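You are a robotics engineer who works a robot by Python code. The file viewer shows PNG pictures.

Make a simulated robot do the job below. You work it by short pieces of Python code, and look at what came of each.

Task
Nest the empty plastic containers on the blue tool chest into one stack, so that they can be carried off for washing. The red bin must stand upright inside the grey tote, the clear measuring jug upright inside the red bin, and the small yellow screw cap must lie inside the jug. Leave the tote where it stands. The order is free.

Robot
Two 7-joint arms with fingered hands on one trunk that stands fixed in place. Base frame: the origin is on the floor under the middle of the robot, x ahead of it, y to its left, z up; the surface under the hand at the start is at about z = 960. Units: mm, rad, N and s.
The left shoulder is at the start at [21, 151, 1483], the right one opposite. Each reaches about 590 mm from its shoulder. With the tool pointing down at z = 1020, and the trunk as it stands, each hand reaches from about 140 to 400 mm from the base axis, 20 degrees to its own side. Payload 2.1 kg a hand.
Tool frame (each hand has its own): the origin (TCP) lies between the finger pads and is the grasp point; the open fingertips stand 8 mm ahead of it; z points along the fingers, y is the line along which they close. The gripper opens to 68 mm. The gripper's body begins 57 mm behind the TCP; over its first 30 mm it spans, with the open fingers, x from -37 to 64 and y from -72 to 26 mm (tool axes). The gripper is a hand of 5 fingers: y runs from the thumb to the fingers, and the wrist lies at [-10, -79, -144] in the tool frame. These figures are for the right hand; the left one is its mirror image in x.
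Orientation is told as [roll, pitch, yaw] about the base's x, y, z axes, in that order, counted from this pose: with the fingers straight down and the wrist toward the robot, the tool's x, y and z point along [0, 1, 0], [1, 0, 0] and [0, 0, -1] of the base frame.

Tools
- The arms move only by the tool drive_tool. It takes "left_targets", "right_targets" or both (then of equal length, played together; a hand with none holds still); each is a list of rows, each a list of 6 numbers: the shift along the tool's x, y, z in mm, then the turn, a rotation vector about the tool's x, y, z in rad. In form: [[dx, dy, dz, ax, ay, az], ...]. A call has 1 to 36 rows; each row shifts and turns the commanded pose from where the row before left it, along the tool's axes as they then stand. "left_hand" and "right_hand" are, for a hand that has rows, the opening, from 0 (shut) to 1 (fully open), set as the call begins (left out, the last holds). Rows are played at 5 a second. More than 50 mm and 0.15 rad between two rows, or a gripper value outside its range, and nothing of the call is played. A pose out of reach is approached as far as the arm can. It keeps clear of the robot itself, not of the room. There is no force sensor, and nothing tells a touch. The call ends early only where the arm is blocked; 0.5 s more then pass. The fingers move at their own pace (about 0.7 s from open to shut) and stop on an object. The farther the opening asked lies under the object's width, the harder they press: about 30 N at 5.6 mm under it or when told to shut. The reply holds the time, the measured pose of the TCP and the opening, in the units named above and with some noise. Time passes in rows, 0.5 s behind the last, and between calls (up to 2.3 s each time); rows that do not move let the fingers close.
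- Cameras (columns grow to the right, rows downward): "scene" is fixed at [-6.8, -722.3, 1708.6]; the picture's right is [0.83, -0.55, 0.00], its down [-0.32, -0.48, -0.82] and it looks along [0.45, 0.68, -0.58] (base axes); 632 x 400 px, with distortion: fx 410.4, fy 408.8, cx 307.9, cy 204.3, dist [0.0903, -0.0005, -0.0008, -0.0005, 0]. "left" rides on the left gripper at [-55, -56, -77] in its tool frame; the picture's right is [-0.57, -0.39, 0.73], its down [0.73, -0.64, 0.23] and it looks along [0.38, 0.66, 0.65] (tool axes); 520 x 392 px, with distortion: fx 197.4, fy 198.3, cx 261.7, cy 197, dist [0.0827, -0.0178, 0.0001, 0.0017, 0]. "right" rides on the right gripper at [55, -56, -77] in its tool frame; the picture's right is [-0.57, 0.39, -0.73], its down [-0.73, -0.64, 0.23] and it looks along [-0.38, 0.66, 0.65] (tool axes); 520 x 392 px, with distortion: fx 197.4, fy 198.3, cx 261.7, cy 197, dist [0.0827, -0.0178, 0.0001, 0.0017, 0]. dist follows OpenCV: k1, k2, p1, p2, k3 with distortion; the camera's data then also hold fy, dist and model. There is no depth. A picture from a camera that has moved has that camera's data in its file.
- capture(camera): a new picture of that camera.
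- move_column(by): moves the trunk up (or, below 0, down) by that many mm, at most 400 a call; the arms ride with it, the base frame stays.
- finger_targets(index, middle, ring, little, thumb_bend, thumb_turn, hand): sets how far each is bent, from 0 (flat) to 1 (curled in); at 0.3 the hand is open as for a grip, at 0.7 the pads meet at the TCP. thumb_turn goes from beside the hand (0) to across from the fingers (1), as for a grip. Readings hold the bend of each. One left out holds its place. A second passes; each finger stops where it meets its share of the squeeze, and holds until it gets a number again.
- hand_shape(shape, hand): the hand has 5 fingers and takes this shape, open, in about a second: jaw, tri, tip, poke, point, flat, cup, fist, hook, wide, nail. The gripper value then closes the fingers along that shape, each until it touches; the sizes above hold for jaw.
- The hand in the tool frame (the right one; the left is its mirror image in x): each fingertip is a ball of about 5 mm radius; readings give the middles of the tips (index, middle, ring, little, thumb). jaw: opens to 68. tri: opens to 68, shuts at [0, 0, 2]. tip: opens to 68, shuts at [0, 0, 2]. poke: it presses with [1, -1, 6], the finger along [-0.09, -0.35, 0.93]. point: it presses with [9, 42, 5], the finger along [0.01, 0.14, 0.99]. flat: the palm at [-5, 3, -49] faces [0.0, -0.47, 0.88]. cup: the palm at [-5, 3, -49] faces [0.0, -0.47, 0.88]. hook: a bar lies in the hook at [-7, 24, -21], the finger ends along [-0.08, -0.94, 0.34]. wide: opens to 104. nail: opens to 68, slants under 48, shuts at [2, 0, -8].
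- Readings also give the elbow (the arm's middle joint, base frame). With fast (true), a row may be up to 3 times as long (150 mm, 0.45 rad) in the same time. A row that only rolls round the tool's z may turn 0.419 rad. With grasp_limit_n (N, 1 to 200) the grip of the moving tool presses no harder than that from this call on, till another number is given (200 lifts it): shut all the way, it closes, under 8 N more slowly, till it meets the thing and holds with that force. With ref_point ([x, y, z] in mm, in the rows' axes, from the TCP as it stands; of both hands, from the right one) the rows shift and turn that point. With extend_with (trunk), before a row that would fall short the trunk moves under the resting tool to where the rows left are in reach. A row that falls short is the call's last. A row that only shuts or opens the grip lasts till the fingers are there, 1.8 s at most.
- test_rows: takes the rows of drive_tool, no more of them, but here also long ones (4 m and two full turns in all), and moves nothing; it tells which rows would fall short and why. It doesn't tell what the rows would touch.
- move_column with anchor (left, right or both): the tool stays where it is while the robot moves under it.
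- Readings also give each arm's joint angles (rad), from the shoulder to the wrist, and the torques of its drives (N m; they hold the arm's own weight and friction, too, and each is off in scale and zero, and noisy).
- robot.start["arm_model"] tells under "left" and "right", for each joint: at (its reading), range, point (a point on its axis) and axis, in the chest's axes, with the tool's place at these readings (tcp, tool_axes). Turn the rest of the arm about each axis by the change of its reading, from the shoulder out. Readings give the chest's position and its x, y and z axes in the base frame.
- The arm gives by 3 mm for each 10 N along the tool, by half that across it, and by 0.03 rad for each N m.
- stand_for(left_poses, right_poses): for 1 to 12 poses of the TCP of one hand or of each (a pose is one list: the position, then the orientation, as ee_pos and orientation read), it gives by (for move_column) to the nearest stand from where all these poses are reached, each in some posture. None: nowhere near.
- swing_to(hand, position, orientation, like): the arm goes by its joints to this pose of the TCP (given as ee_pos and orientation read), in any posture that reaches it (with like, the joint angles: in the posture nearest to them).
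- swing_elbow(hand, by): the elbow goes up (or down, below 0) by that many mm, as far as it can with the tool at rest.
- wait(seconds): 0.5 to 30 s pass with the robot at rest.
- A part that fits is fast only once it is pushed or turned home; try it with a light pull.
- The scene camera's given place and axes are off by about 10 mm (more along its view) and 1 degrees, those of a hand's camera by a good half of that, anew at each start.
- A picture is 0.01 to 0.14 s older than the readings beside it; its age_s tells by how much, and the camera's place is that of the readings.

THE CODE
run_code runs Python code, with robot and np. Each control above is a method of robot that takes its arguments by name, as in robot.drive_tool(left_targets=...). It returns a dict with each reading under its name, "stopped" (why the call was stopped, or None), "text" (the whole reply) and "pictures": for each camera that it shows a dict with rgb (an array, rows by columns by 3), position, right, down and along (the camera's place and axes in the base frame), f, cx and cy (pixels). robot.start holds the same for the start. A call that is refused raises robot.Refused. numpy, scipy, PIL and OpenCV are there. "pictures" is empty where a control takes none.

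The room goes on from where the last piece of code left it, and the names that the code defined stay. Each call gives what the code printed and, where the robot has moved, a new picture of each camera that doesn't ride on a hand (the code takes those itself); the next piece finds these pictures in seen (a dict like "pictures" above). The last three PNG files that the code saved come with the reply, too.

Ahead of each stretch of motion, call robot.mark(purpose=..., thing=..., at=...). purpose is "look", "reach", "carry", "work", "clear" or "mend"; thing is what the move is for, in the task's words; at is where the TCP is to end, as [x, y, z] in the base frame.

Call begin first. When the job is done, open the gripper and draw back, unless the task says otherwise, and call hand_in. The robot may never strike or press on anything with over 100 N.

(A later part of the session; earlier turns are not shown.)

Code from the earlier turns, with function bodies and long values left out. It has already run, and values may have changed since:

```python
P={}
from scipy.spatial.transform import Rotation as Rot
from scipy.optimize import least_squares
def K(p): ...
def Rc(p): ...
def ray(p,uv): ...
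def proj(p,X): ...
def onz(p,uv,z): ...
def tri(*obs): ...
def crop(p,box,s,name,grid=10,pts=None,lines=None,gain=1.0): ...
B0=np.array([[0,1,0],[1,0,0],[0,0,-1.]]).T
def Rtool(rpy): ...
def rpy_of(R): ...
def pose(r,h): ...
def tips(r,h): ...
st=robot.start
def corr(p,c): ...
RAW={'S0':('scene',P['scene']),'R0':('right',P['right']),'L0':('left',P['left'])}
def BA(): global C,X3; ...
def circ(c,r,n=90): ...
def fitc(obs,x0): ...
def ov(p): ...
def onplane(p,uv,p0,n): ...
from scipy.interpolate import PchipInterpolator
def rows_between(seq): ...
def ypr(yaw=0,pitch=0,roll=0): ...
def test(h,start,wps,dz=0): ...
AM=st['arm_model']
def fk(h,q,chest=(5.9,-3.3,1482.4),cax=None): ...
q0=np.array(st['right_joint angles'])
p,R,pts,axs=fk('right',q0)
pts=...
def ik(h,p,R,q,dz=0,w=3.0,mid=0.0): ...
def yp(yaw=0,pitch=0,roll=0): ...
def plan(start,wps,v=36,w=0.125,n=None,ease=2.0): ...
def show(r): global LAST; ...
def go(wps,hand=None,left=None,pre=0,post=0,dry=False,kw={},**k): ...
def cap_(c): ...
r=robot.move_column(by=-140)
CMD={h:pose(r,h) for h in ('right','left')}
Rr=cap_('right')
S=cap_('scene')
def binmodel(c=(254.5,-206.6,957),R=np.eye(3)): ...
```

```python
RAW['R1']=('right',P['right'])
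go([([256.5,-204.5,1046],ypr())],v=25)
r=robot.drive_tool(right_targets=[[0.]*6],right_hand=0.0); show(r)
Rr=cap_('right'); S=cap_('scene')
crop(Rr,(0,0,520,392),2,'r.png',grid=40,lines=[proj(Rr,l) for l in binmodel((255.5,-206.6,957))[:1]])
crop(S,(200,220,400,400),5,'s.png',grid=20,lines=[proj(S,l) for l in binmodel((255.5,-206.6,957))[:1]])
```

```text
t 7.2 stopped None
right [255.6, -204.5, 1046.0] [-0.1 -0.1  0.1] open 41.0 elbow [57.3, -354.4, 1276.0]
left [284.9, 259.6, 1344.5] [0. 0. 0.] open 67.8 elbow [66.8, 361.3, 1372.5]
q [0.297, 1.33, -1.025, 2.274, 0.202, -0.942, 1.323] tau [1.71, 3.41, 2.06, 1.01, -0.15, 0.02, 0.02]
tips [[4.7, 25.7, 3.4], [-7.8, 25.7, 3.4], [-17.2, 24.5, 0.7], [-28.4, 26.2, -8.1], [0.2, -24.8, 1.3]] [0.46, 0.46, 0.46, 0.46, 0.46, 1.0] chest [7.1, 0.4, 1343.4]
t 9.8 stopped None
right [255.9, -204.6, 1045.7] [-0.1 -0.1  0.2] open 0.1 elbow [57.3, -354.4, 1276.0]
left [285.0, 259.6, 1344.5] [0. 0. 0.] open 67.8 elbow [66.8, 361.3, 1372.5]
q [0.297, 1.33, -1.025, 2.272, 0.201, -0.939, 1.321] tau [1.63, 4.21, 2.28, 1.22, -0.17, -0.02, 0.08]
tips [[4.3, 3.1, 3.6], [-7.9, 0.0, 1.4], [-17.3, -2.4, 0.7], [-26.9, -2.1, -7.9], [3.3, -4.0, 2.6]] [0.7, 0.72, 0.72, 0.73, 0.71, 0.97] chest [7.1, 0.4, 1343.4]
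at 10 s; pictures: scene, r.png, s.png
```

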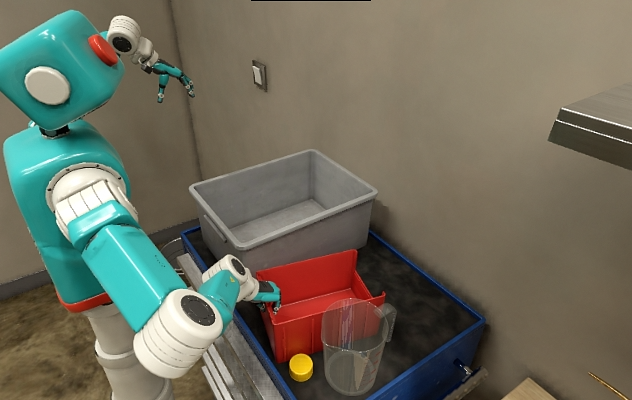

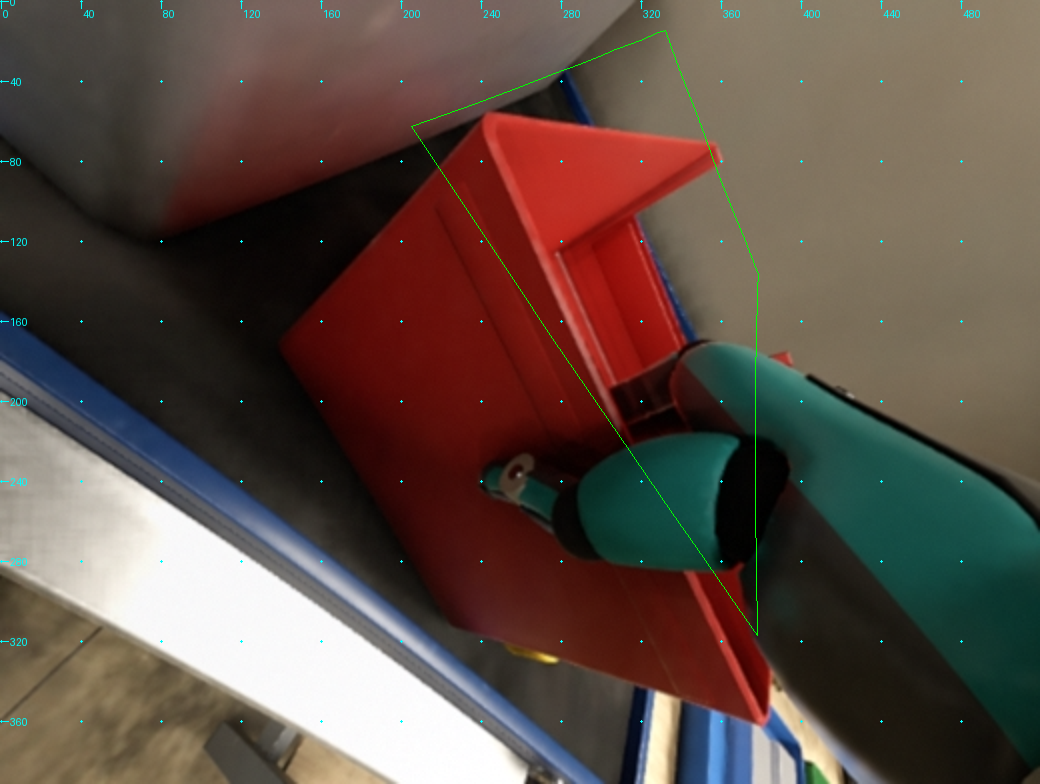

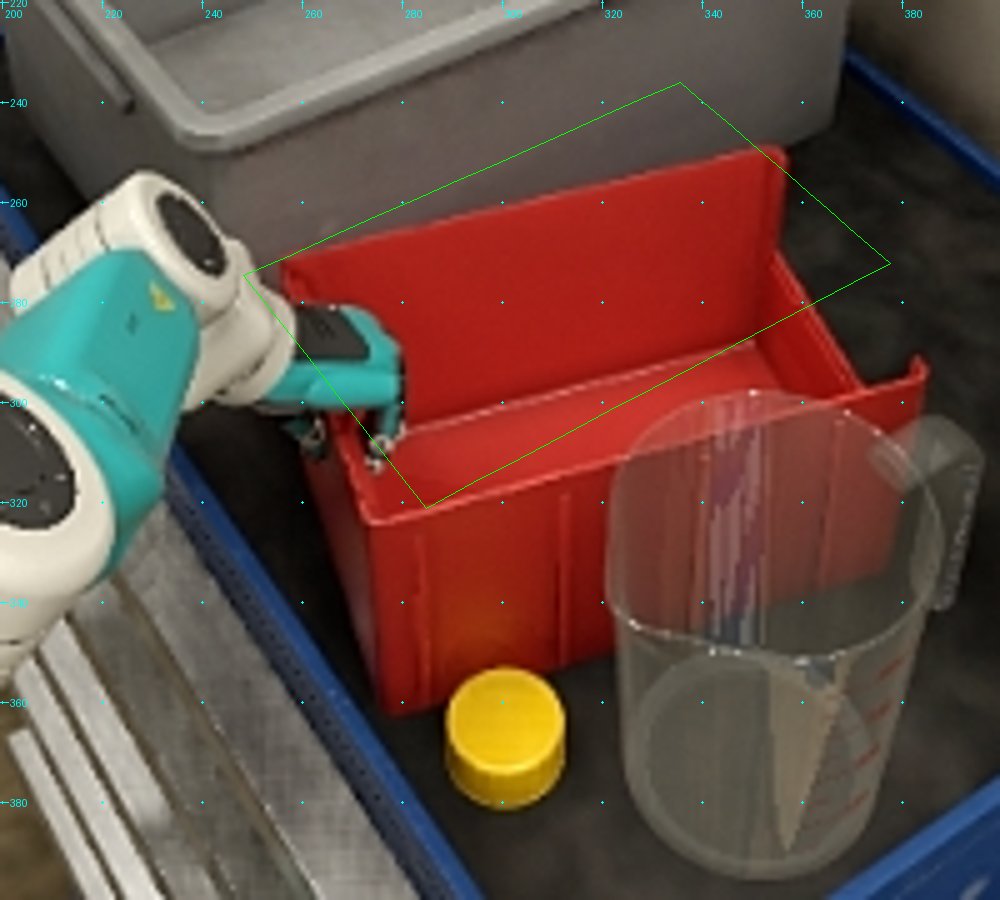

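```python
RAW['R2']=('right',P['right']); RAW['S2']=('scene',P['scene'])
BINPT={'NLt':(1,73,125),'NRt':(1,-73,125),'FLt':(232,73,125),'FRt':(232,-73,125),'NLb':(2,71,2),'NRb':(2,-71,2),'FLf':(225,68,5)}
def fitpose(obs,x0,PT=BINPT):
    def f(x):
        R=Rot.from_euler('xyz',x[3:]).as_matrix()
        return np.concatenate([proj(p,R@np.array(PT[n],float)+x[:3])[0]-uv for p,n,uv in obs])
    s=least_squares(f,np.array(x0,float),x_scale=[1,1,1,.005,.005,.005],loss='soft_l1'); print('pos',s.x[:3],'rpy',np.degrees(s.x[3:]),'res',s.fun)
    return s.x[:3],Rot.from_euler('xyz',s.x[3:]).as_matrix()
bp,bR=fitpose([(S,'NLt',(256,271)),(S,'NRt',(274,324)),(S,'FLt',(355,249)),(S,'FRt',(385,294.5)),(S,'NRb',(277,362)),(S,'FLf',(349.5,288.5)),(Rr,'NLt',(242.5,56.5)),(Rr,'NRt',(382,361)),(Rr,'NLb',(139.5,172)),(Rr,'FLt',(358,72)),(Rr,'NRb',(226,312))],[255,-206,957,0,0,-.25])
jc=np.array([349.8,-367.5,1103.8])
print('jug axis to bin right wall',(bR.T@(jc-bp))[1]+74,'cap',(bR.T@(np.array([269.9,-312.6,970])-bp))[1]+74)
crop(S,(240,230,410,400),7,'s.png',grid=10,lines=[proj(S,l) for l in binmodel(bp,bR)[:1]]+ov(S)+[proj(S,circ([269.9,-312.6,980],23.4))],gain=1.3)
```

```text
pos [ 253.6 -206.2  959.4] rpy [ -0.2  -0.4 -15.5] res [ 0.3  0.4 -0.2 -0.2  0.1 -0.5  0.3 -0.7 -0.3  1.4  0.7 -0.7 -0.1  0.5
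  0.3 -0.8 -1.7 -2.2  0.8  0.4  0.   2.2]
jug axis to bin right wall -56.23973876215115 cap -24.253381902318978
at 10 s; pictures: s.png
```

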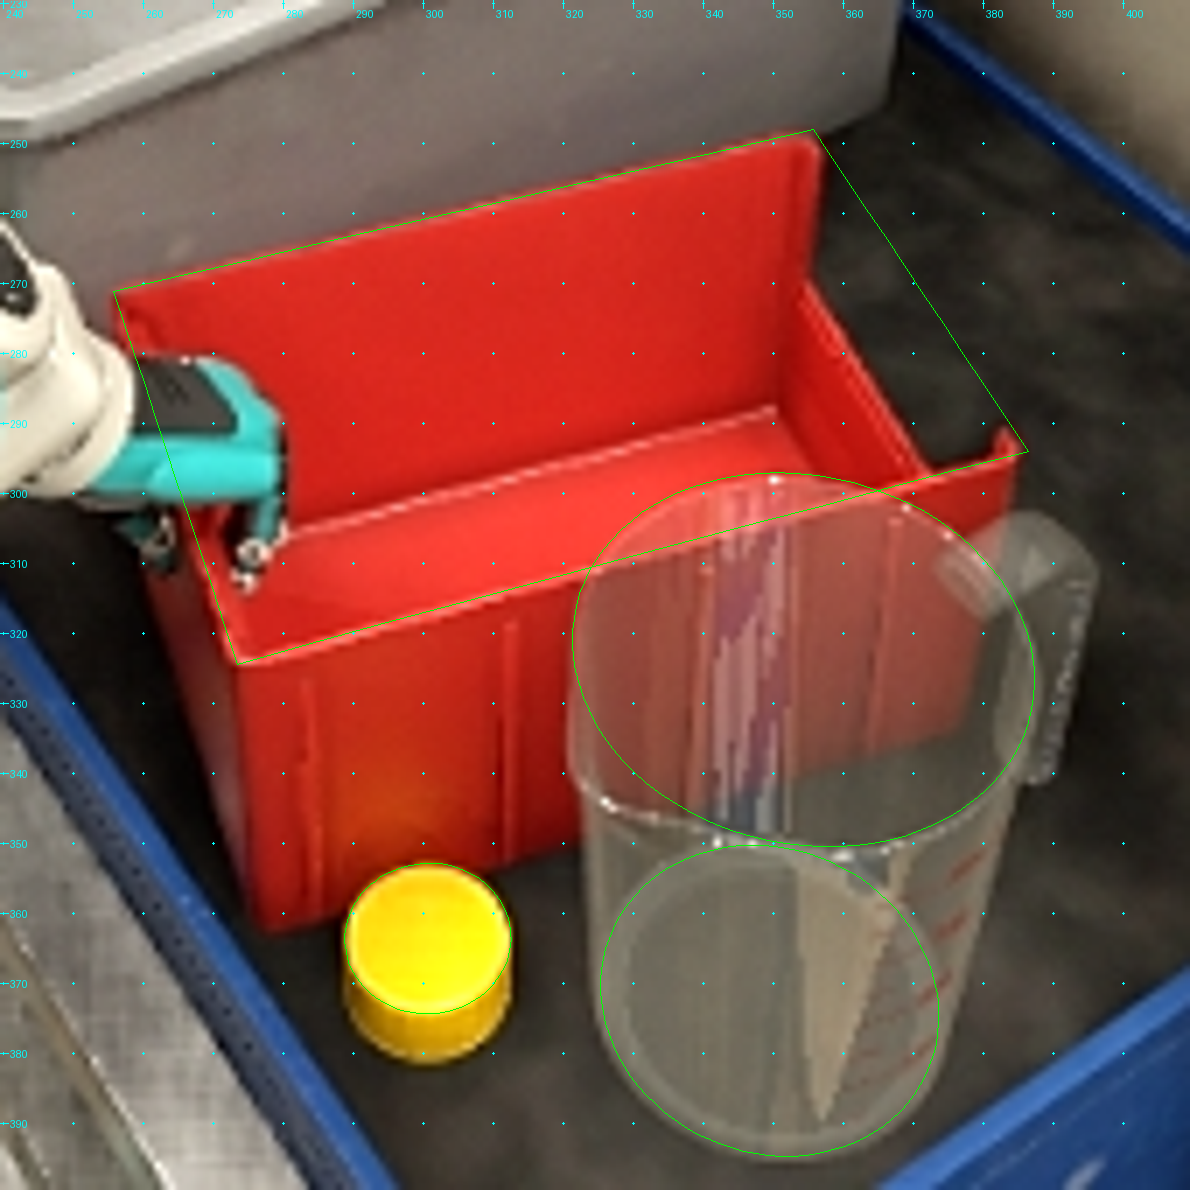

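```python
robot.mark(purpose='carry',thing='red bin',at=[360,10,1050])
go([([258,-200,1062],ypr(4,-3)),([270,-198,1105],ypr(9,-6))],v=18,w=0.06)
Rr=cap_('right'); S=cap_('scene')
crop(Rr,(0,0,520,392),2,'r.png',grid=20)
crop(S,(200,180,410,400),5,'s.png',grid=10)
```

```text
t 11.3 stopped None
right [267.9, -196.9, 1102.6] [ 0.2 -5.7  8.9] open 0.1 elbow [54.4, -365.3, 1308.8]
left [287.9, 259.4, 1343.9] [0. 0. 0.] open 67.8 elbow [66.8, 361.3, 1372.5]
q [0.382, 1.489, -0.944, 2.423, 0.34, -0.848, 1.206] tau [3.07, 3.53, 3.72, 0.92, -0.45, 0.16, -0.1]
tips [[4.3, 3.1, 3.6], [-7.1, -0.6, 2.2], [-18.0, -3.6, -1.4], [-26.5, -1.1, -8.7], [6.0, -3.3, 1.5]] [0.69, 0.72, 0.73, 0.73, 0.71, 0.93] chest [6.4, 0.1, 1343.6]
at 11 s; pictures: scene, r.png, s.png
```

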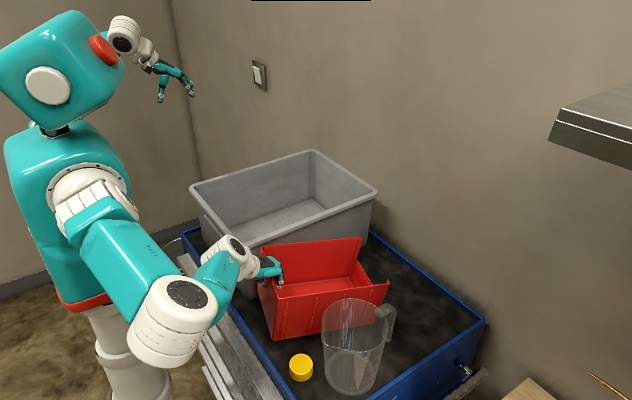

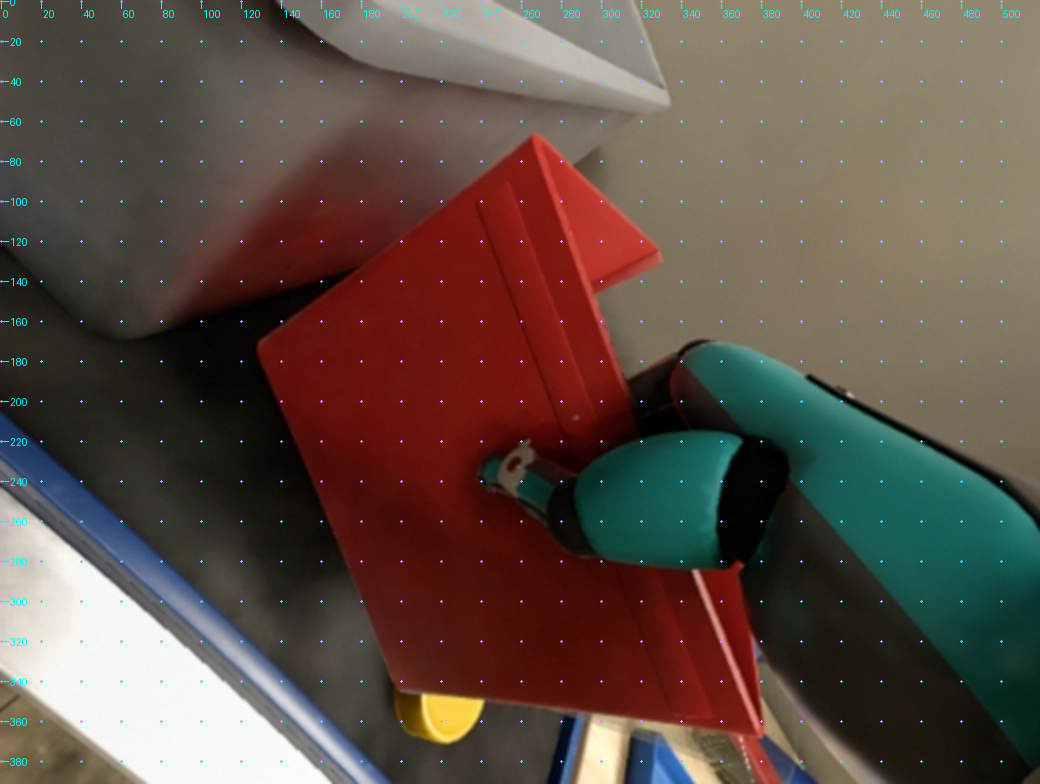

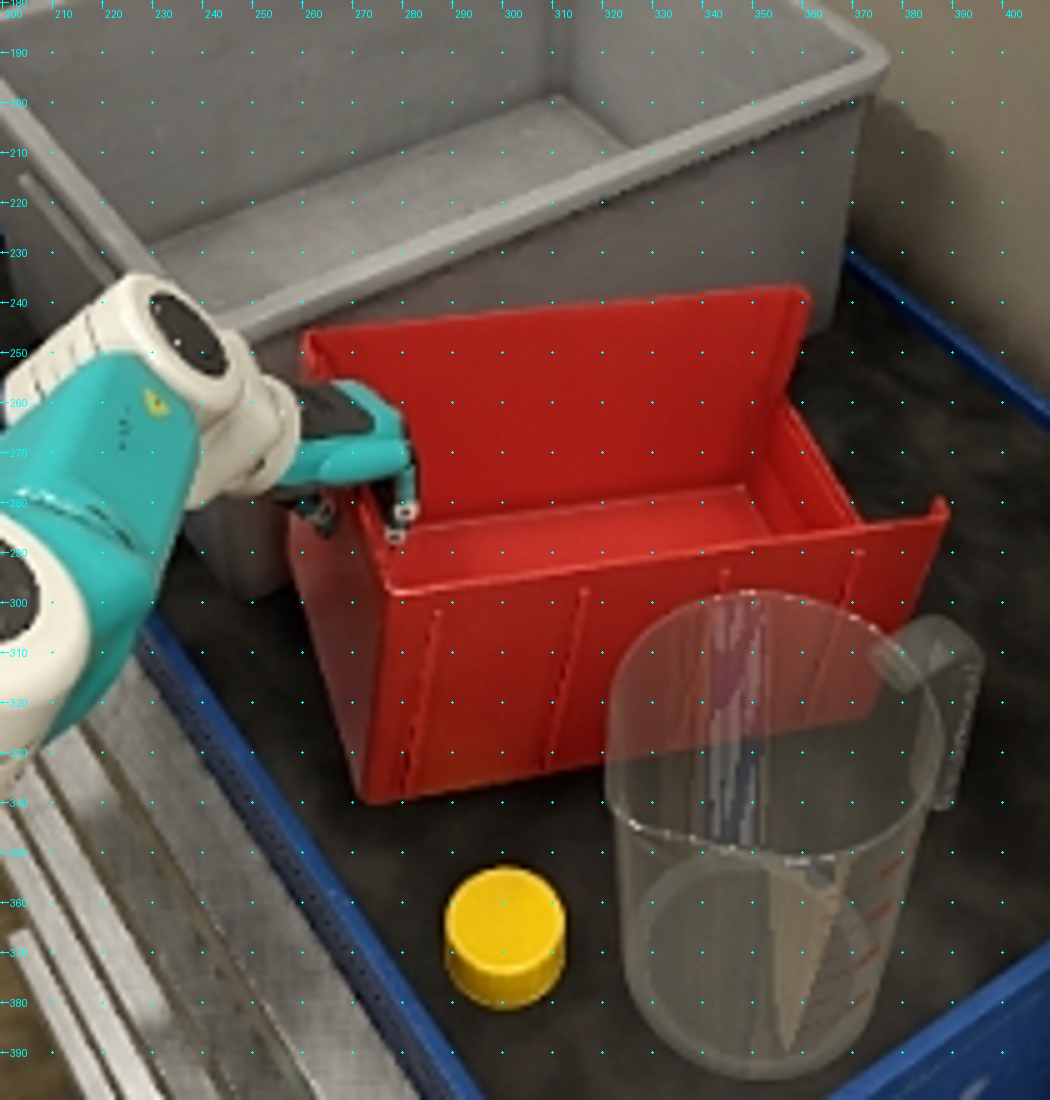

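```python
bp,bR=fitpose([(S,'NLt',(260.5,246)),(S,'NRt',(278,298)),(S,'FLt',(359.5,237)),(S,'FRt',(389,282)),(S,'NRb',(272.5,340)),(S,'FLf',(348.5,277)),(Rr,'NLt',(267,66.5)),(Rr,'NRt',(380,367)),(Rr,'NLb',(128,172)),(Rr,'FLt',(329,126)),(Rr,'NRb',(198,344))],[255,-206,1010,0,0.1,-.25])
p,R=pose(LAST,'right')
print('corners',[ (bR@np.array(c)+bp).round().tolist() for c in [(0,74,0),(0,-74,0),(234,74,0),(234,-74,0)]])
relR=R.T@bR; relp=R.T@(bp-p); print('rel pos',relp,'rel rpy',np.degrees(Rot.from_matrix(B0@relR).as_euler('xyz')))
print('hand rpy for level bin',np.degrees(rpy_of(relR.T)))
print('jug axis to bin right wall',(bR.T@(jc-bp))[1]+74)
print('TCP in bin',bR.T@(p-bp))
```

```text
pos [ 255.3 -191.5 1017.9] rpy [  1.4   7.4 -16.5] res [ 0.5 -0.4  0.1 -0.9  1.  -0.8  1.  -0.2 -0.4  0.1 -0.  -0.7 -0.2  0.9
 -0.  -0.3 -0.7 -1.6  0.8 -0.2  0.1  3.6]
corners [[277.0, -121.0, 1020.0], [234.0, -262.0, 1016.0], [499.0, -187.0, 989.0], [456.0, -328.0, 986.0]]
rel pos [  7.  -20.   83.2] rel rpy [ -1.3  12.5 -25.9]
hand rpy for level bin [ -4.4 -11.8  26.2]
jug axis to bin right wall -65.29985996033227
TCP in bin [ 2.5  0.5 85.8]
at 11 s; pictures: none, as the robot has not moved
```

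```python
def boxpts(x0,x1,y0,y1,z0,z1,st_=6):
    o=[]
    for z in np.arange(z0,z1+.1,(z1-z0)/max(1,round((z1-z0)/st_))) if z1>z0 else [z0]:
        for x in np.arange(x0,x1,st_): o+=[(x,y0,z),(x,y1,z)]
        for y in np.arange(y0,y1,st_): o+=[(x0,y,z),(x1,y,z)]
    return np.array(o)
from scipy.spatial import cKDTree
TOTE=np.concatenate([boxpts(249,647,-107,191,1130,1140,4),boxpts(261,635,-95,179,962,1140,5)]); TT=cKDTree(TOTE)
JUGp=np.concatenate([circ([0,0,z],49+10.2*z/146,60) for z in np.linspace(0,146,25)]+[np.array([(x,y,z) for x in np.linspace(58,102,8) for y in (-11,11) for z in np.linspace(50,135,12)]),np.array([(-69,0,146),(-64,15,146),(-64,-15,146)])])
JT=cKDTree(JUGp+[349.8,-367.5,958])
BINp=boxpts(0,234,-74,74,0,125,6)
HS=[((-10,-79,-144),40),((-10,-62,-121),38),((-10,-46,-100),33),((-10,-30,-78),24),((55,-56,-77),16),((-25,-10,-65),14),((0,-10,-65),14),((0,-22,-55),13),((-28,16,-52),10),((5,19,-47),9)]
def armpts(p,R,q,dz=-139):
    q,e,_=ik('right',p,R,q,dz); _,_,pts,_=fk('right',q,(5.9,-3.3,1482.4+dz)); return q,pts,e
def check(seq,trees,load=None,rel=None):
    q=np.array(LAST['right_joint angles'])
    for i,(p,R) in enumerate(seq):
        q,pts,e=armpts(p,R,q); s=f'{i} {p.round()} '
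        for n,T in trees.items():
            dh=min(T.query(p+R@np.array(c))[0]-r for c,r in HS)
            df=min(T.query(pts[5]+(pts[3]-pts[5])*t)[0]-42 for t in np.linspace(0,1,12))
            s+=f'| {n}: hand {dh:.0f} arm {df:.0f} '
            if load is not None: s+=f'load {T.query((load@rel[1].T+rel[0])@R.T+p)[0].min():.0f} '
        print(s,'elbow',pts[3].round(),f'err {e:.0f}')
W=[([290,-208,1170],ypr(18,-11,-3)),([315,-205,1245],ypr(22,-12,-4)),([345,-140,1282],ypr(26,-12,-4)),([372,-20,1275],ypr(26,-12,-4)),([378,30,1225],ypr(26,-12,-4)),([378,32,1110],ypr(26,-12,-4))]
check(plan(CMD['right'],W+[([378,32,1048],ypr(26,-4,-2))],v=32),{'tote':TT,'jug':JT},BINp,(relp,relR))
go(W,v=32,dry=True)
Rr=cap_('right'); crop(Rr,(0,0,520,392),2,'r.png',grid=20,lines=[proj(Rr,l) for l in binmodel(bp,bR)])
```

```text
0 [ 270. -198. 1105.] | tote: hand 62 arm 126 load 21 | jug: hand 102 arm 172 load 6  elbow [  52. -366. 1308.] err 0
1 [ 272. -200. 1113.] | tote: hand 66 arm 132 load 22 | jug: hand 105 arm 174 load 9  elbow [  51. -367. 1314.] err 0
2 [ 279. -205. 1135.] | tote: hand 81 arm 148 load 25 | jug: hand 115 arm 181 load 12  elbow [  46. -370. 1330.] err 0
3 [ 289. -208. 1165.] | tote: hand 102 arm 170 load 27 | jug: hand 135 arm 195 load 16  elbow [  41. -370. 1345.] err 0
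4 [ 298. -208. 1196.] | tote: hand 124 arm 191 load 27 | jug: hand 160 arm 215 load 21  elbow [  41. -370. 1349.] err 0
5 [ 307. -206. 1227.] | tote: hand 148 arm 214 load 25 | jug: hand 187 arm 237 load 43  elbow [  47. -370. 1345.] err 0
6 [ 320. -200. 1254.] | tote: hand 171 arm 234 load 35 | jug: hand 214 arm 249 load 72  elbow [  68. -366. 1328.] err 0
7 [ 332. -177. 1272.] | tote: hand 181 arm 238 load 46 | jug: hand 239 arm 231 load 100  elbow [ 104. -353. 1312.] err 0
8 [ 342. -148. 1281.] | tote: hand 184 arm 229 load 56 | jug: hand 260 arm 207 load 126  elbow [ 137. -334. 1305.] err 0
9 [ 352. -117. 1282.] | tote: hand 179 arm 212 load 56 | jug: hand 276 arm 193 load 149  elbow [ 165. -313. 1301.] err 0
10 [ 359.  -86. 1281.] | tote: hand 177 arm 195 load 55 | jug: hand 294 arm 186 load 174  elbow [ 187. -289. 1299.] err 0
11 [ 366.  -55. 1279.] | tote: hand 177 arm 178 load 53 | jug: hand 312 arm 186 load 200  elbow [ 205. -264. 1299.] err 0
12 [ 371.  -24. 1276.] | tote: hand 180 arm 163 load 49 | jug: hand 331 arm 190 load 228  elbow [ 219. -238. 1299.] err 0
13 [ 375.    5. 1263.] | tote: hand 168 arm 146 load 44 | jug: hand 343 arm 192 load 251  elbow [ 226. -215. 1294.] err 0
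14 [ 378.   26. 1239.] | tote: hand 145 arm 127 load 29 | jug: hand 344 arm 190 load 265  elbow [ 227. -200. 1283.] err 0
15 [ 378.   31. 1208.] | tote: hand 114 arm 109 load 25 | jug: hand 331 arm 181 load 267  elbow [ 222. -199. 1267.] err 0
16 [ 378.   31. 1176.] | tote: hand 83 arm 90 load 25 | jug: hand 314 arm 172 load 267  elbow [ 215. -201. 1251.] err 0
17 [ 378.   32. 1144.] | tote: hand 53 arm 70 load 25 | jug: hand 299 arm 166 load 267  elbow [ 207. -201. 1236.] err 0
18 [ 378.   32. 1112.] | tote: hand 26 arm 48 load 25 | jug: hand 287 arm 162 load 267  elbow [ 199. -200. 1223.] err 0
19 [ 378.   32. 1080.] | tote: hand 15 arm 28 load 24 | jug: hand 278 arm 164 load 267  elbow [ 194. -195. 1214.] err 0
20 [ 378.   32. 1056.] | tote: hand 19 arm 16 load 22 | jug: hand 273 arm 168 load 268  elbow [ 194. -186. 1211.] err 0
21 [ 378.   32. 1048.] | tote: hand 21 arm 12 load 22 | jug: hand 271 arm 169 load 269  elbow [ 194. -183. 1210.] err 0
20 rows; every row is in reach
right fingertips at the last pose, as now bent (base frame): [[379.0, 38.0, 1107.0], [380.0, 26.0, 1108.0], [381.0, 15.0, 1111.0], [386.0, 8.0, 1120.0], [372.0, 37.0, 1108.0]]
at 11 s; pictures: scene, r.png
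```

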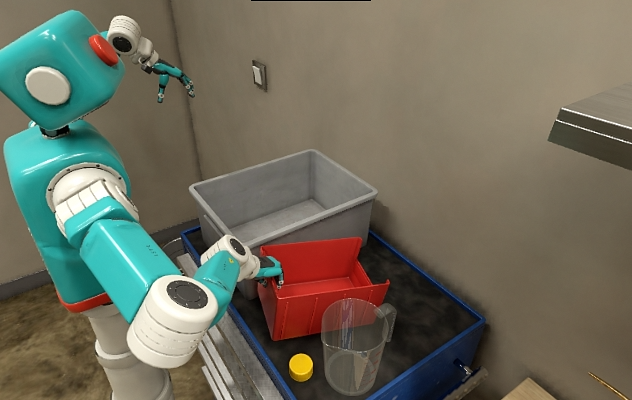

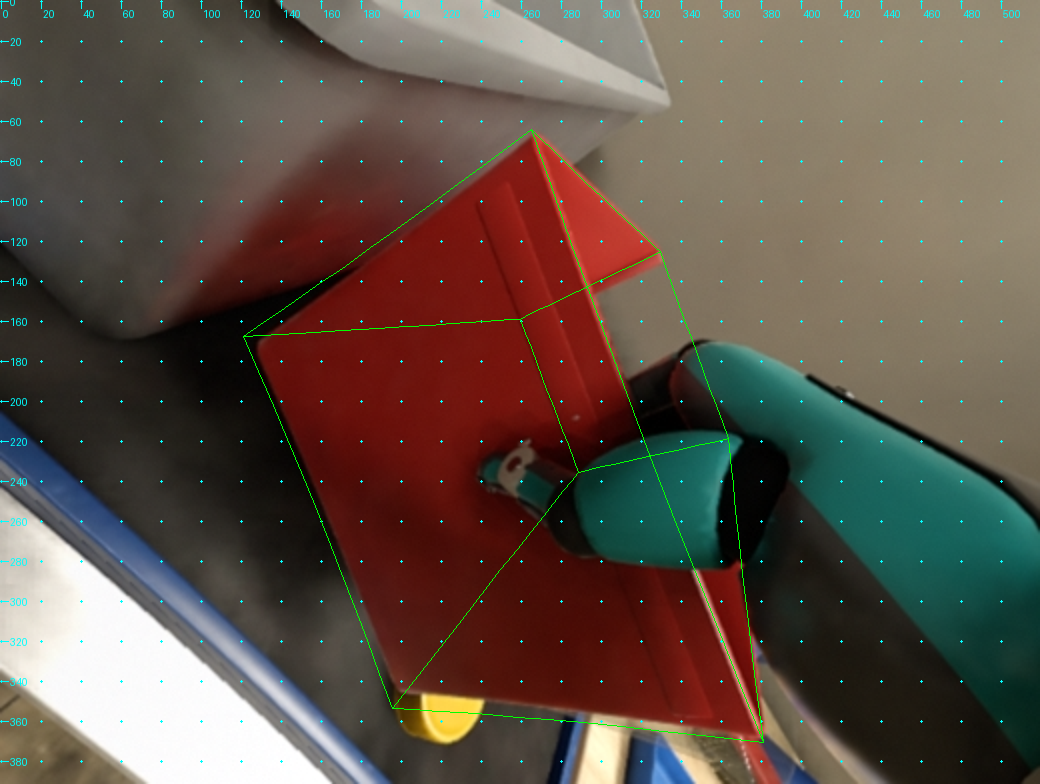

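```python
go([([290,-208,1170],ypr(18,-11,-3)),([315,-205,1245],ypr(22,-12,-4)),([345,-140,1282],ypr(26,-12,-4)),([368,-20,1278],ypr(26,-12,-4)),([372,30,1245],ypr(26,-12,-4))],v=30)
Rr=cap_('right'); S=cap_('scene')
p,R=pose(LAST,'right'); bp2,bR2=p+R@relp,R@relR
crop(Rr,(0,0,520,392),2,'r.png',grid=20,lines=[proj(Rr,l) for l in binmodel(bp2,bR2)])
crop(S,(170,50,400,280),5,'s.png',grid=10,lines=[proj(S,l) for l in binmodel(bp2,bR2)[:1]])
```

```text
t 15.5 stopped None
right [371.6, 28.4, 1243.6] [ -4.3 -12.1  25.9] open 0.1 elbow [228.4, -201.0, 1279.6]
left [286.1, 262.4, 1345.0] [-0.2 -0.1  0. ] open 67.8 elbow [66.8, 361.3, 1372.5]
q [1.23, 0.314, -1.049, 1.937, 0.623, -1.574, 0.817] tau [4.59, 0.08, 3.08, 0.86, -0.1, 0.06, -0.01]
tips [[3.5, -8.2, -2.4], [-6.9, 1.2, 2.3], [-18.0, 1.7, 0.9], [-28.7, 3.7, -7.7], [13.1, 10.8, -3.2]] [0.75, 0.71, 0.71, 0.71, 0.7, 0.93] chest [8.0, 2.6, 1342.4]
at 16 s; pictures: scene, r.png, s.png
```

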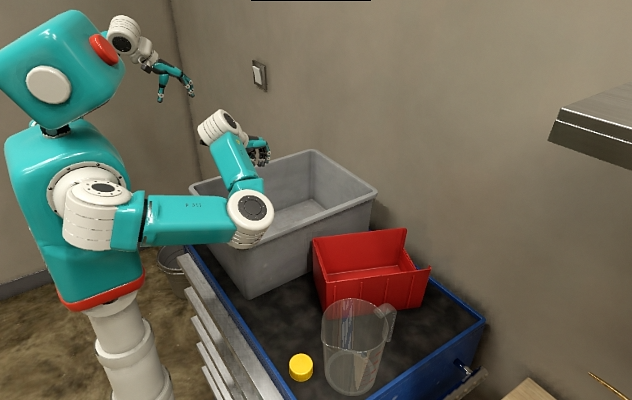

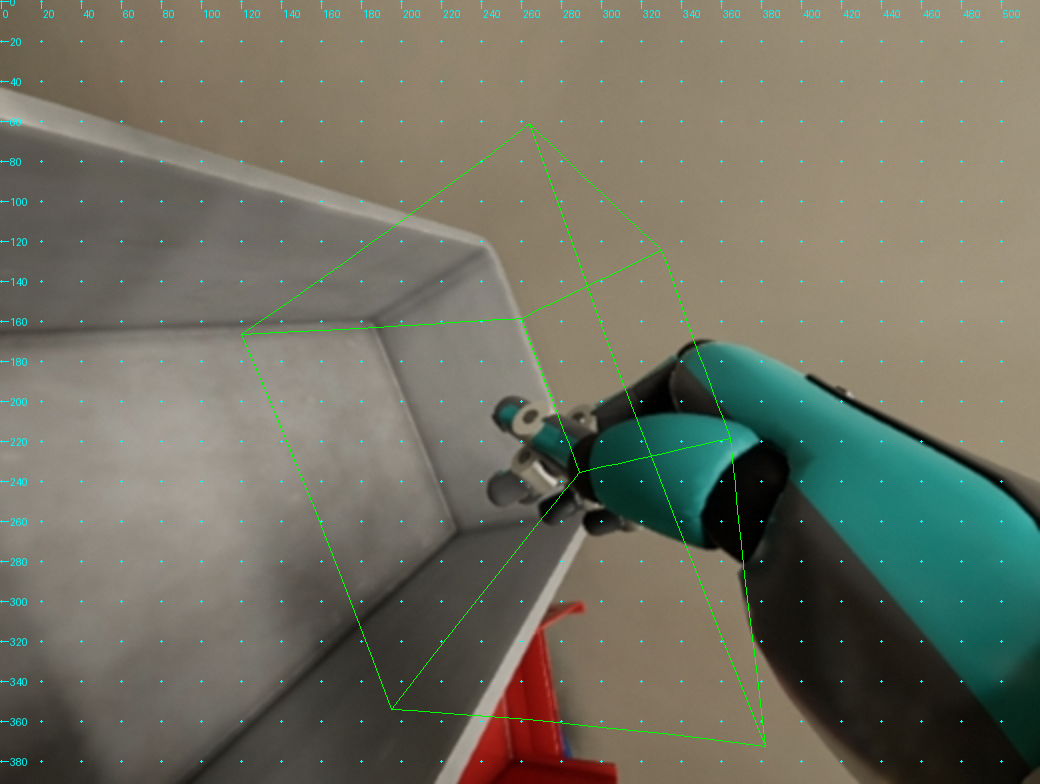

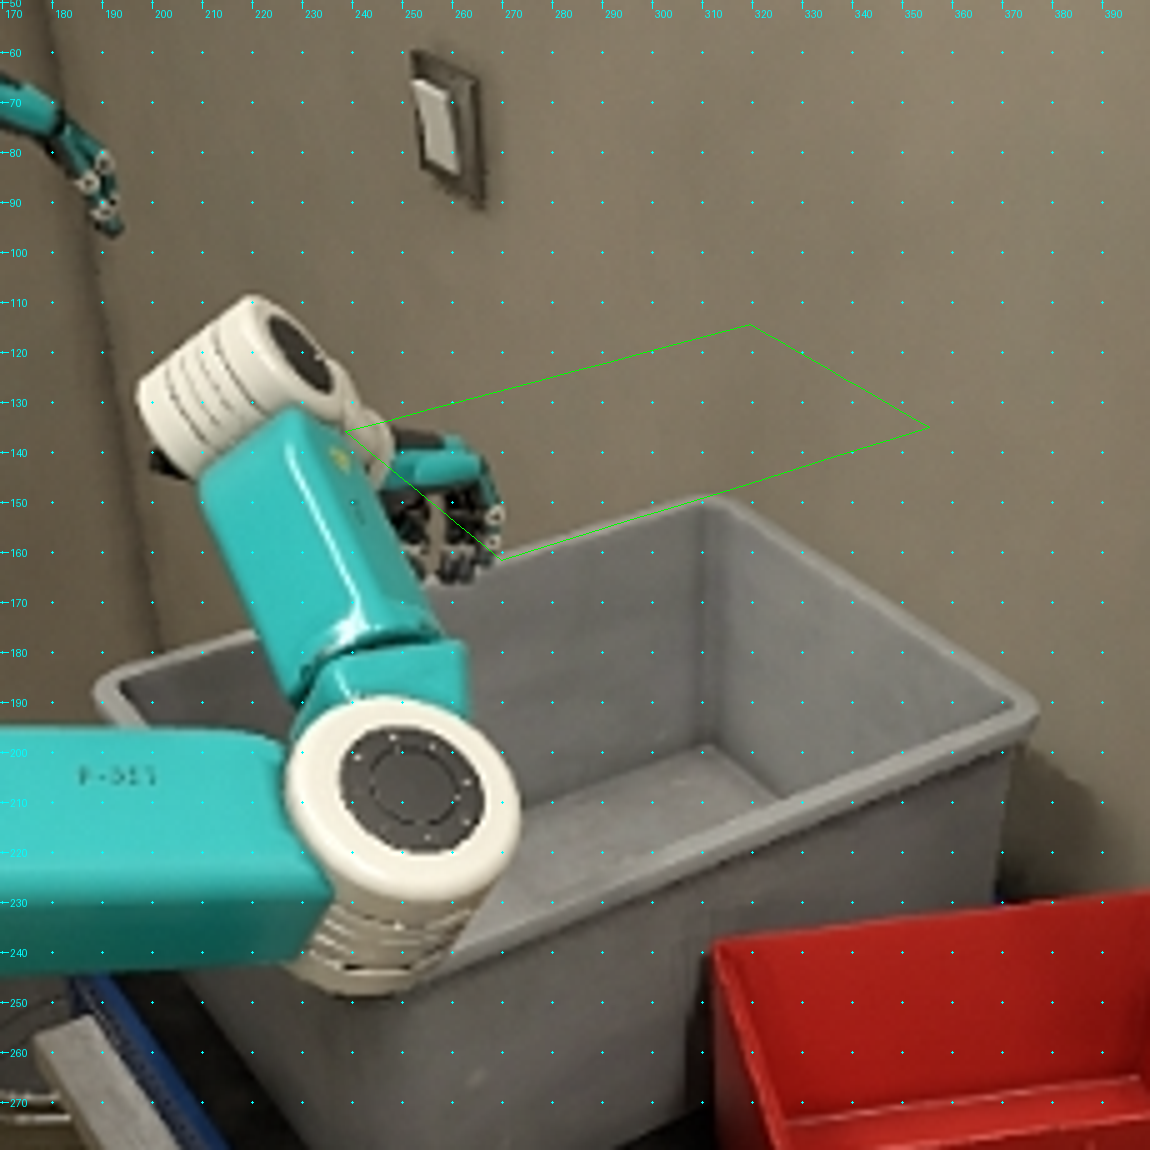

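```python
crop(S,(280,215,450,400),7,'s.png',grid=10,gain=1.3,lines=ov(S)+[proj(S,circ([269.9,-312.6,980],23.4))])
crop(Rr,(190,270,340,392),7,'r.png',grid=10,gain=1.2)
L=cap_('left'); crop(L,(0,0,520,392),2,'l.png',grid=20,gain=1.5)
```

```text
at 18 s; pictures: s.png, r.png, l.png
```

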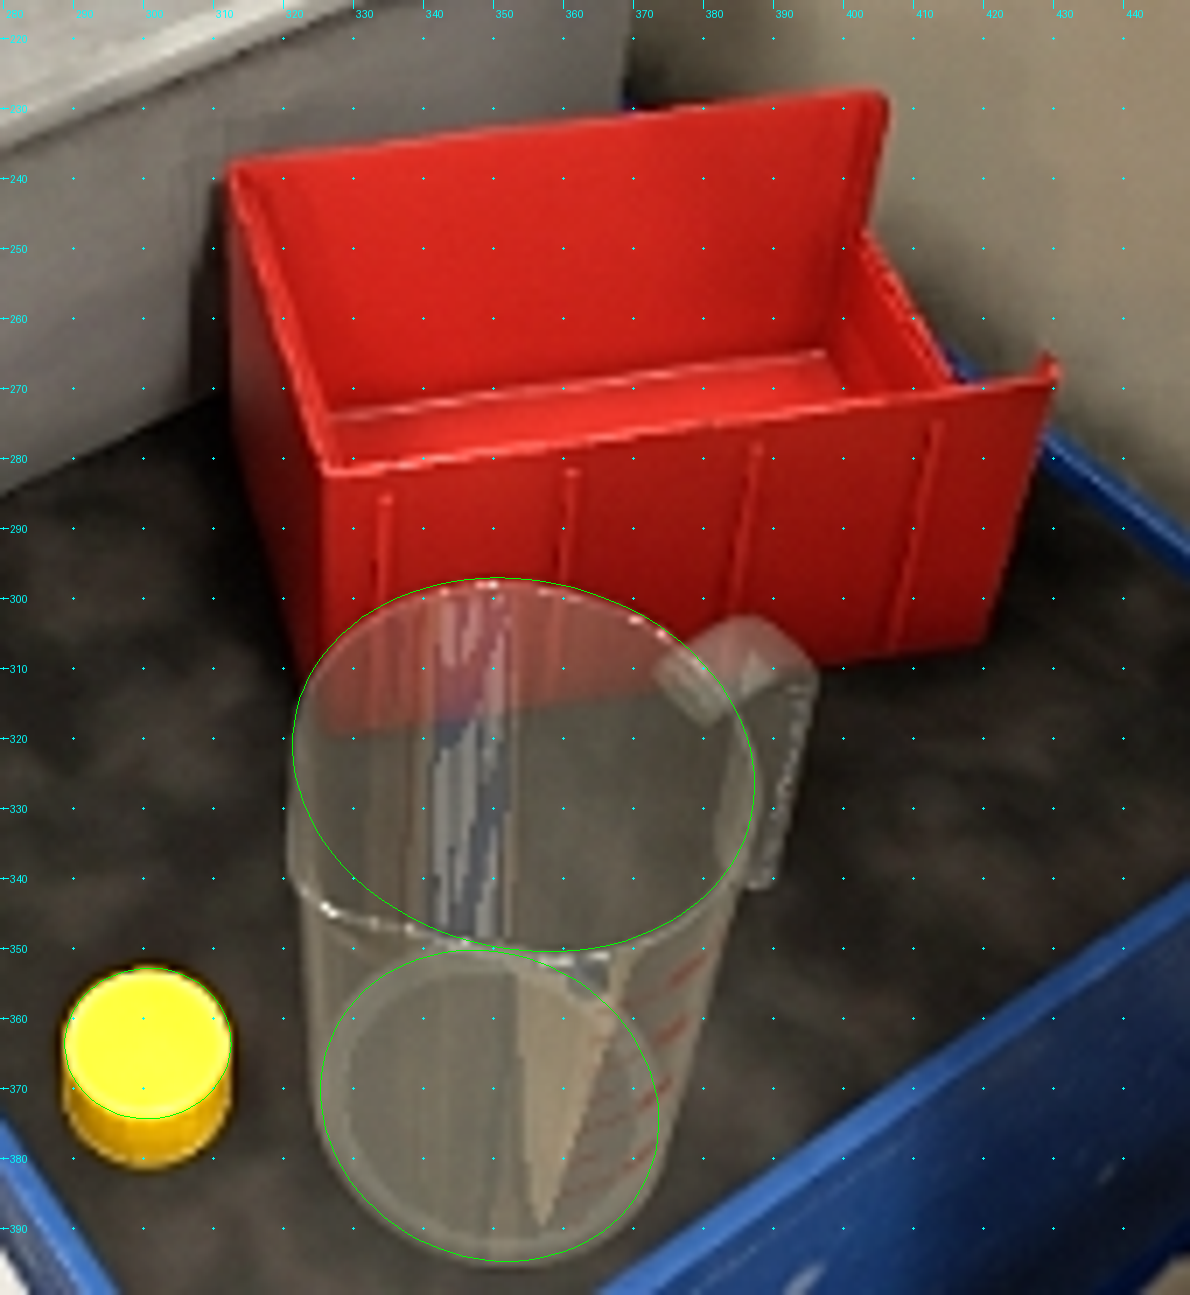

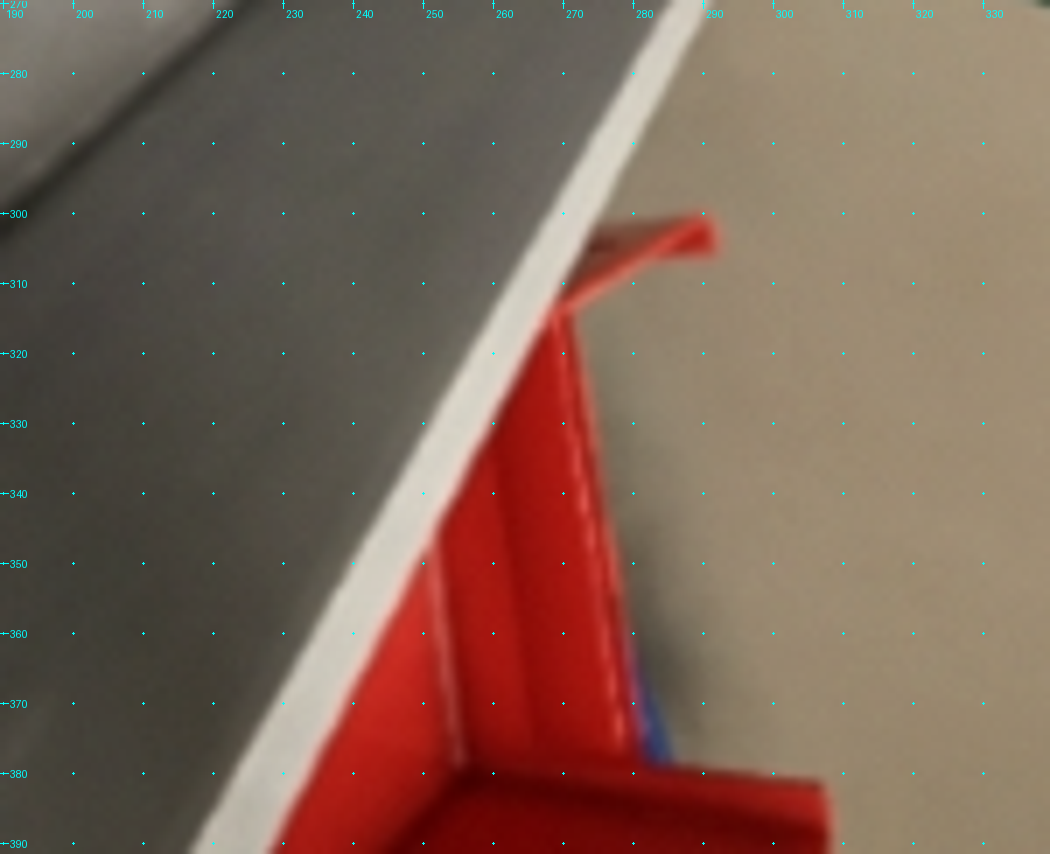

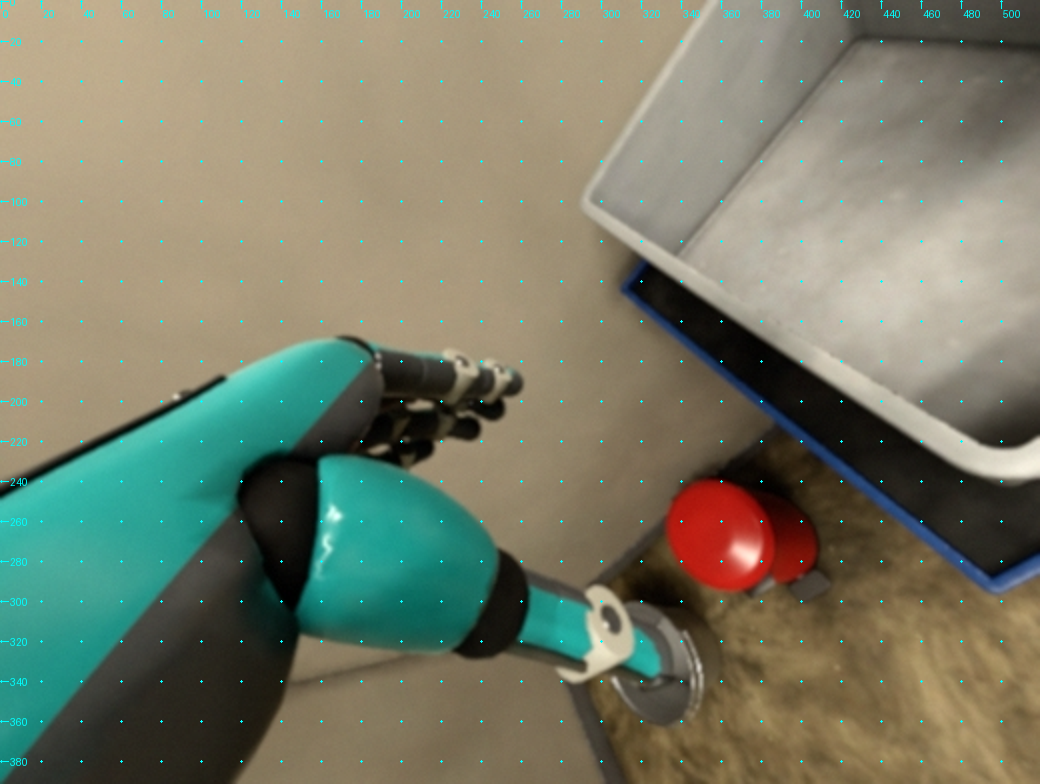

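```python
bp,bR=fitpose([(S,'NLt',(312.3,238.3)),(S,'NRt',(326,282)),(S,'FLt',(405,227.8)),(S,'FRt',(430.7,268.5)),(S,'NRb',(326,319.5)),(S,'FLf',(397.5,265)),(Rr,'FLt',(290.5,300.5))],[400,-206,957,0,0,-.4])
for n,c in [('rear mid',(0,0,125)),('right mid',(110,-74,125)),('left mid',(110,74,125)),('NL',(0,74,125)),('NR',(0,-74,125)),('FR',(234,-74,125)),('FL',(234,74,125))]: print(n,bR@np.array(c)+bp)
print([proj(S,X3[n])[0] for n in ('tFR','tFL','tNR')],[proj(L,X3[n])[0] for n in ('tFL','tFLf')])
```

```text
pos [ 411.5 -174.4  954.8] rpy [ -0.   -0.7 -24. ] res [ 0.6  0.   0.1 -0.   0.2 -0.4 -0.1 -0.2 -0.7  0.7 -0.1  0.  -0.  -0.1]
rear mid [ 410.2 -173.8 1079.7]
right mid [ 480.6 -286.1 1081.1]
left mid [ 540.7 -150.9 1081. ]
NL [ 440.2 -106.2 1079.7]
NR [ 380.1 -241.4 1079.8]
FR [ 593.8 -336.5 1082.5]
FL [ 654.  -201.3 1082.5]
[array([375.9, 191.2]), array([311.8, 148.6]), array([240.5, 245.9])] [array([291.2,  98.2]), array([334.7, 132.6])]
at 18 s; pictures: none, as the robot has not moved
```

```python
HS[4]=((54,-60,-74),15)
g=bR@np.array([1.5,-24,125])+bp; print(g)
robot.mark(purpose='mend',thing='red bin',at=[float(g[0]),float(g[1]),1056])
W=[([378,-90,1225],ypr(5,-4,3)),([394,-180,1160],ypr(-19,0,9)),([g[0],g[1],1108],ypr(-24,0,10))]
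check(plan(CMD['right'],W+[([g[0],g[1],1056],ypr(-24,0,10))],v=36),{'tote':TT,'jug':JT})
go(W,hand=0.6,v=38)
Rr=cap_('right'); S=cap_('scene')
crop(Rr,(0,0,520,392),2,'r.png',grid=20,lines=[proj(Rr,l) for l in binmodel(bp,bR)[:1]])
crop(S,(220,170,450,400),5,'s.png',grid=10)
```

```text
[ 401.8 -196.3 1079.8]
0 [ 372.   30. 1245.] | tote: hand 147 arm 125 | jug: hand 352 arm 192  elbow [ 228. -194. 1282.] err 0
1 [ 372.   21. 1245.] | tote: hand 149 arm 127 | jug: hand 346 arm 189  elbow [ 227. -200. 1281.] err 0
2 [ 373.   -6. 1243.] | tote: hand 152 arm 134 | jug: hand 327 arm 182  elbow [ 221. -218. 1280.] err 0
3 [ 374.  -41. 1237.] | tote: hand 144 arm 144 | jug: hand 295 arm 174  elbow [ 211. -240. 1277.] err 0
4 [ 377.  -76. 1229.] | tote: hand 130 arm 152 | jug: hand 263 arm 169  elbow [ 199. -261. 1273.] err 0
5 [ 380. -107. 1219.] | tote: hand 118 arm 157 | jug: hand 230 arm 166  elbow [ 186. -278. 1270.] err 0
6 [ 384. -134. 1205.] | tote: hand 107 arm 157 | jug: hand 199 arm 164  elbow [ 173. -290. 1265.] err 0
7 [ 388. -158. 1186.] | tote: hand 101 arm 152 | jug: hand 167 arm 164  elbow [ 162. -299. 1260.] err 0
8 [ 394. -180. 1160.] | tote: hand 87 arm 136 | jug: hand 131 arm 160  elbow [ 151. -304. 1252.] err 0
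9 [ 400. -194. 1127.] | tote: hand 59 arm 112 | jug: hand 99 arm 144  elbow [ 144. -303. 1242.] err 0
10 [ 402. -196. 1092.] | tote: hand 29 arm 86 | jug: hand 79 arm 124  elbow [ 140. -298. 1229.] err 0
11 [ 402. -196. 1065.] | tote: hand 14 arm 68 | jug: hand 72 arm 108  elbow [ 137. -292. 1220.] err 0
12 [ 402. -196. 1056.] | tote: hand 13 arm 63 | jug: hand 72 arm 103  elbow [ 136. -290. 1217.] err 0
t 21.6 stopped None
right [404.2, -195.3, 1108.9] [ 10.3   0.2 -24.1] open 41.9 elbow [139.9, -299.5, 1233.9]
left [286.5, 261.2, 1345.1] [-0.1 -0.1  0. ] open 67.8 elbow [65.9, 363.9, 1370.8]
q [0.73, 0.841, -0.799, 1.752, 0.55, -1.271, 1.18] tau [4.48, 1.6, 2.74, 0.99, -0.11, -0.01, -0.04]
tips [[3.5, 25.3, 2.9], [-6.9, 24.6, 2.7], [-17.9, 25.3, -0.5], [-28.0, 26.4, -7.6], [-0.8, -25.5, 2.3]] [0.46, 0.46, 0.46, 0.46, 0.46, 0.99] chest [7.7, 0.1, 1341.7]
at 22 s; pictures: scene, r.png, s.png
```

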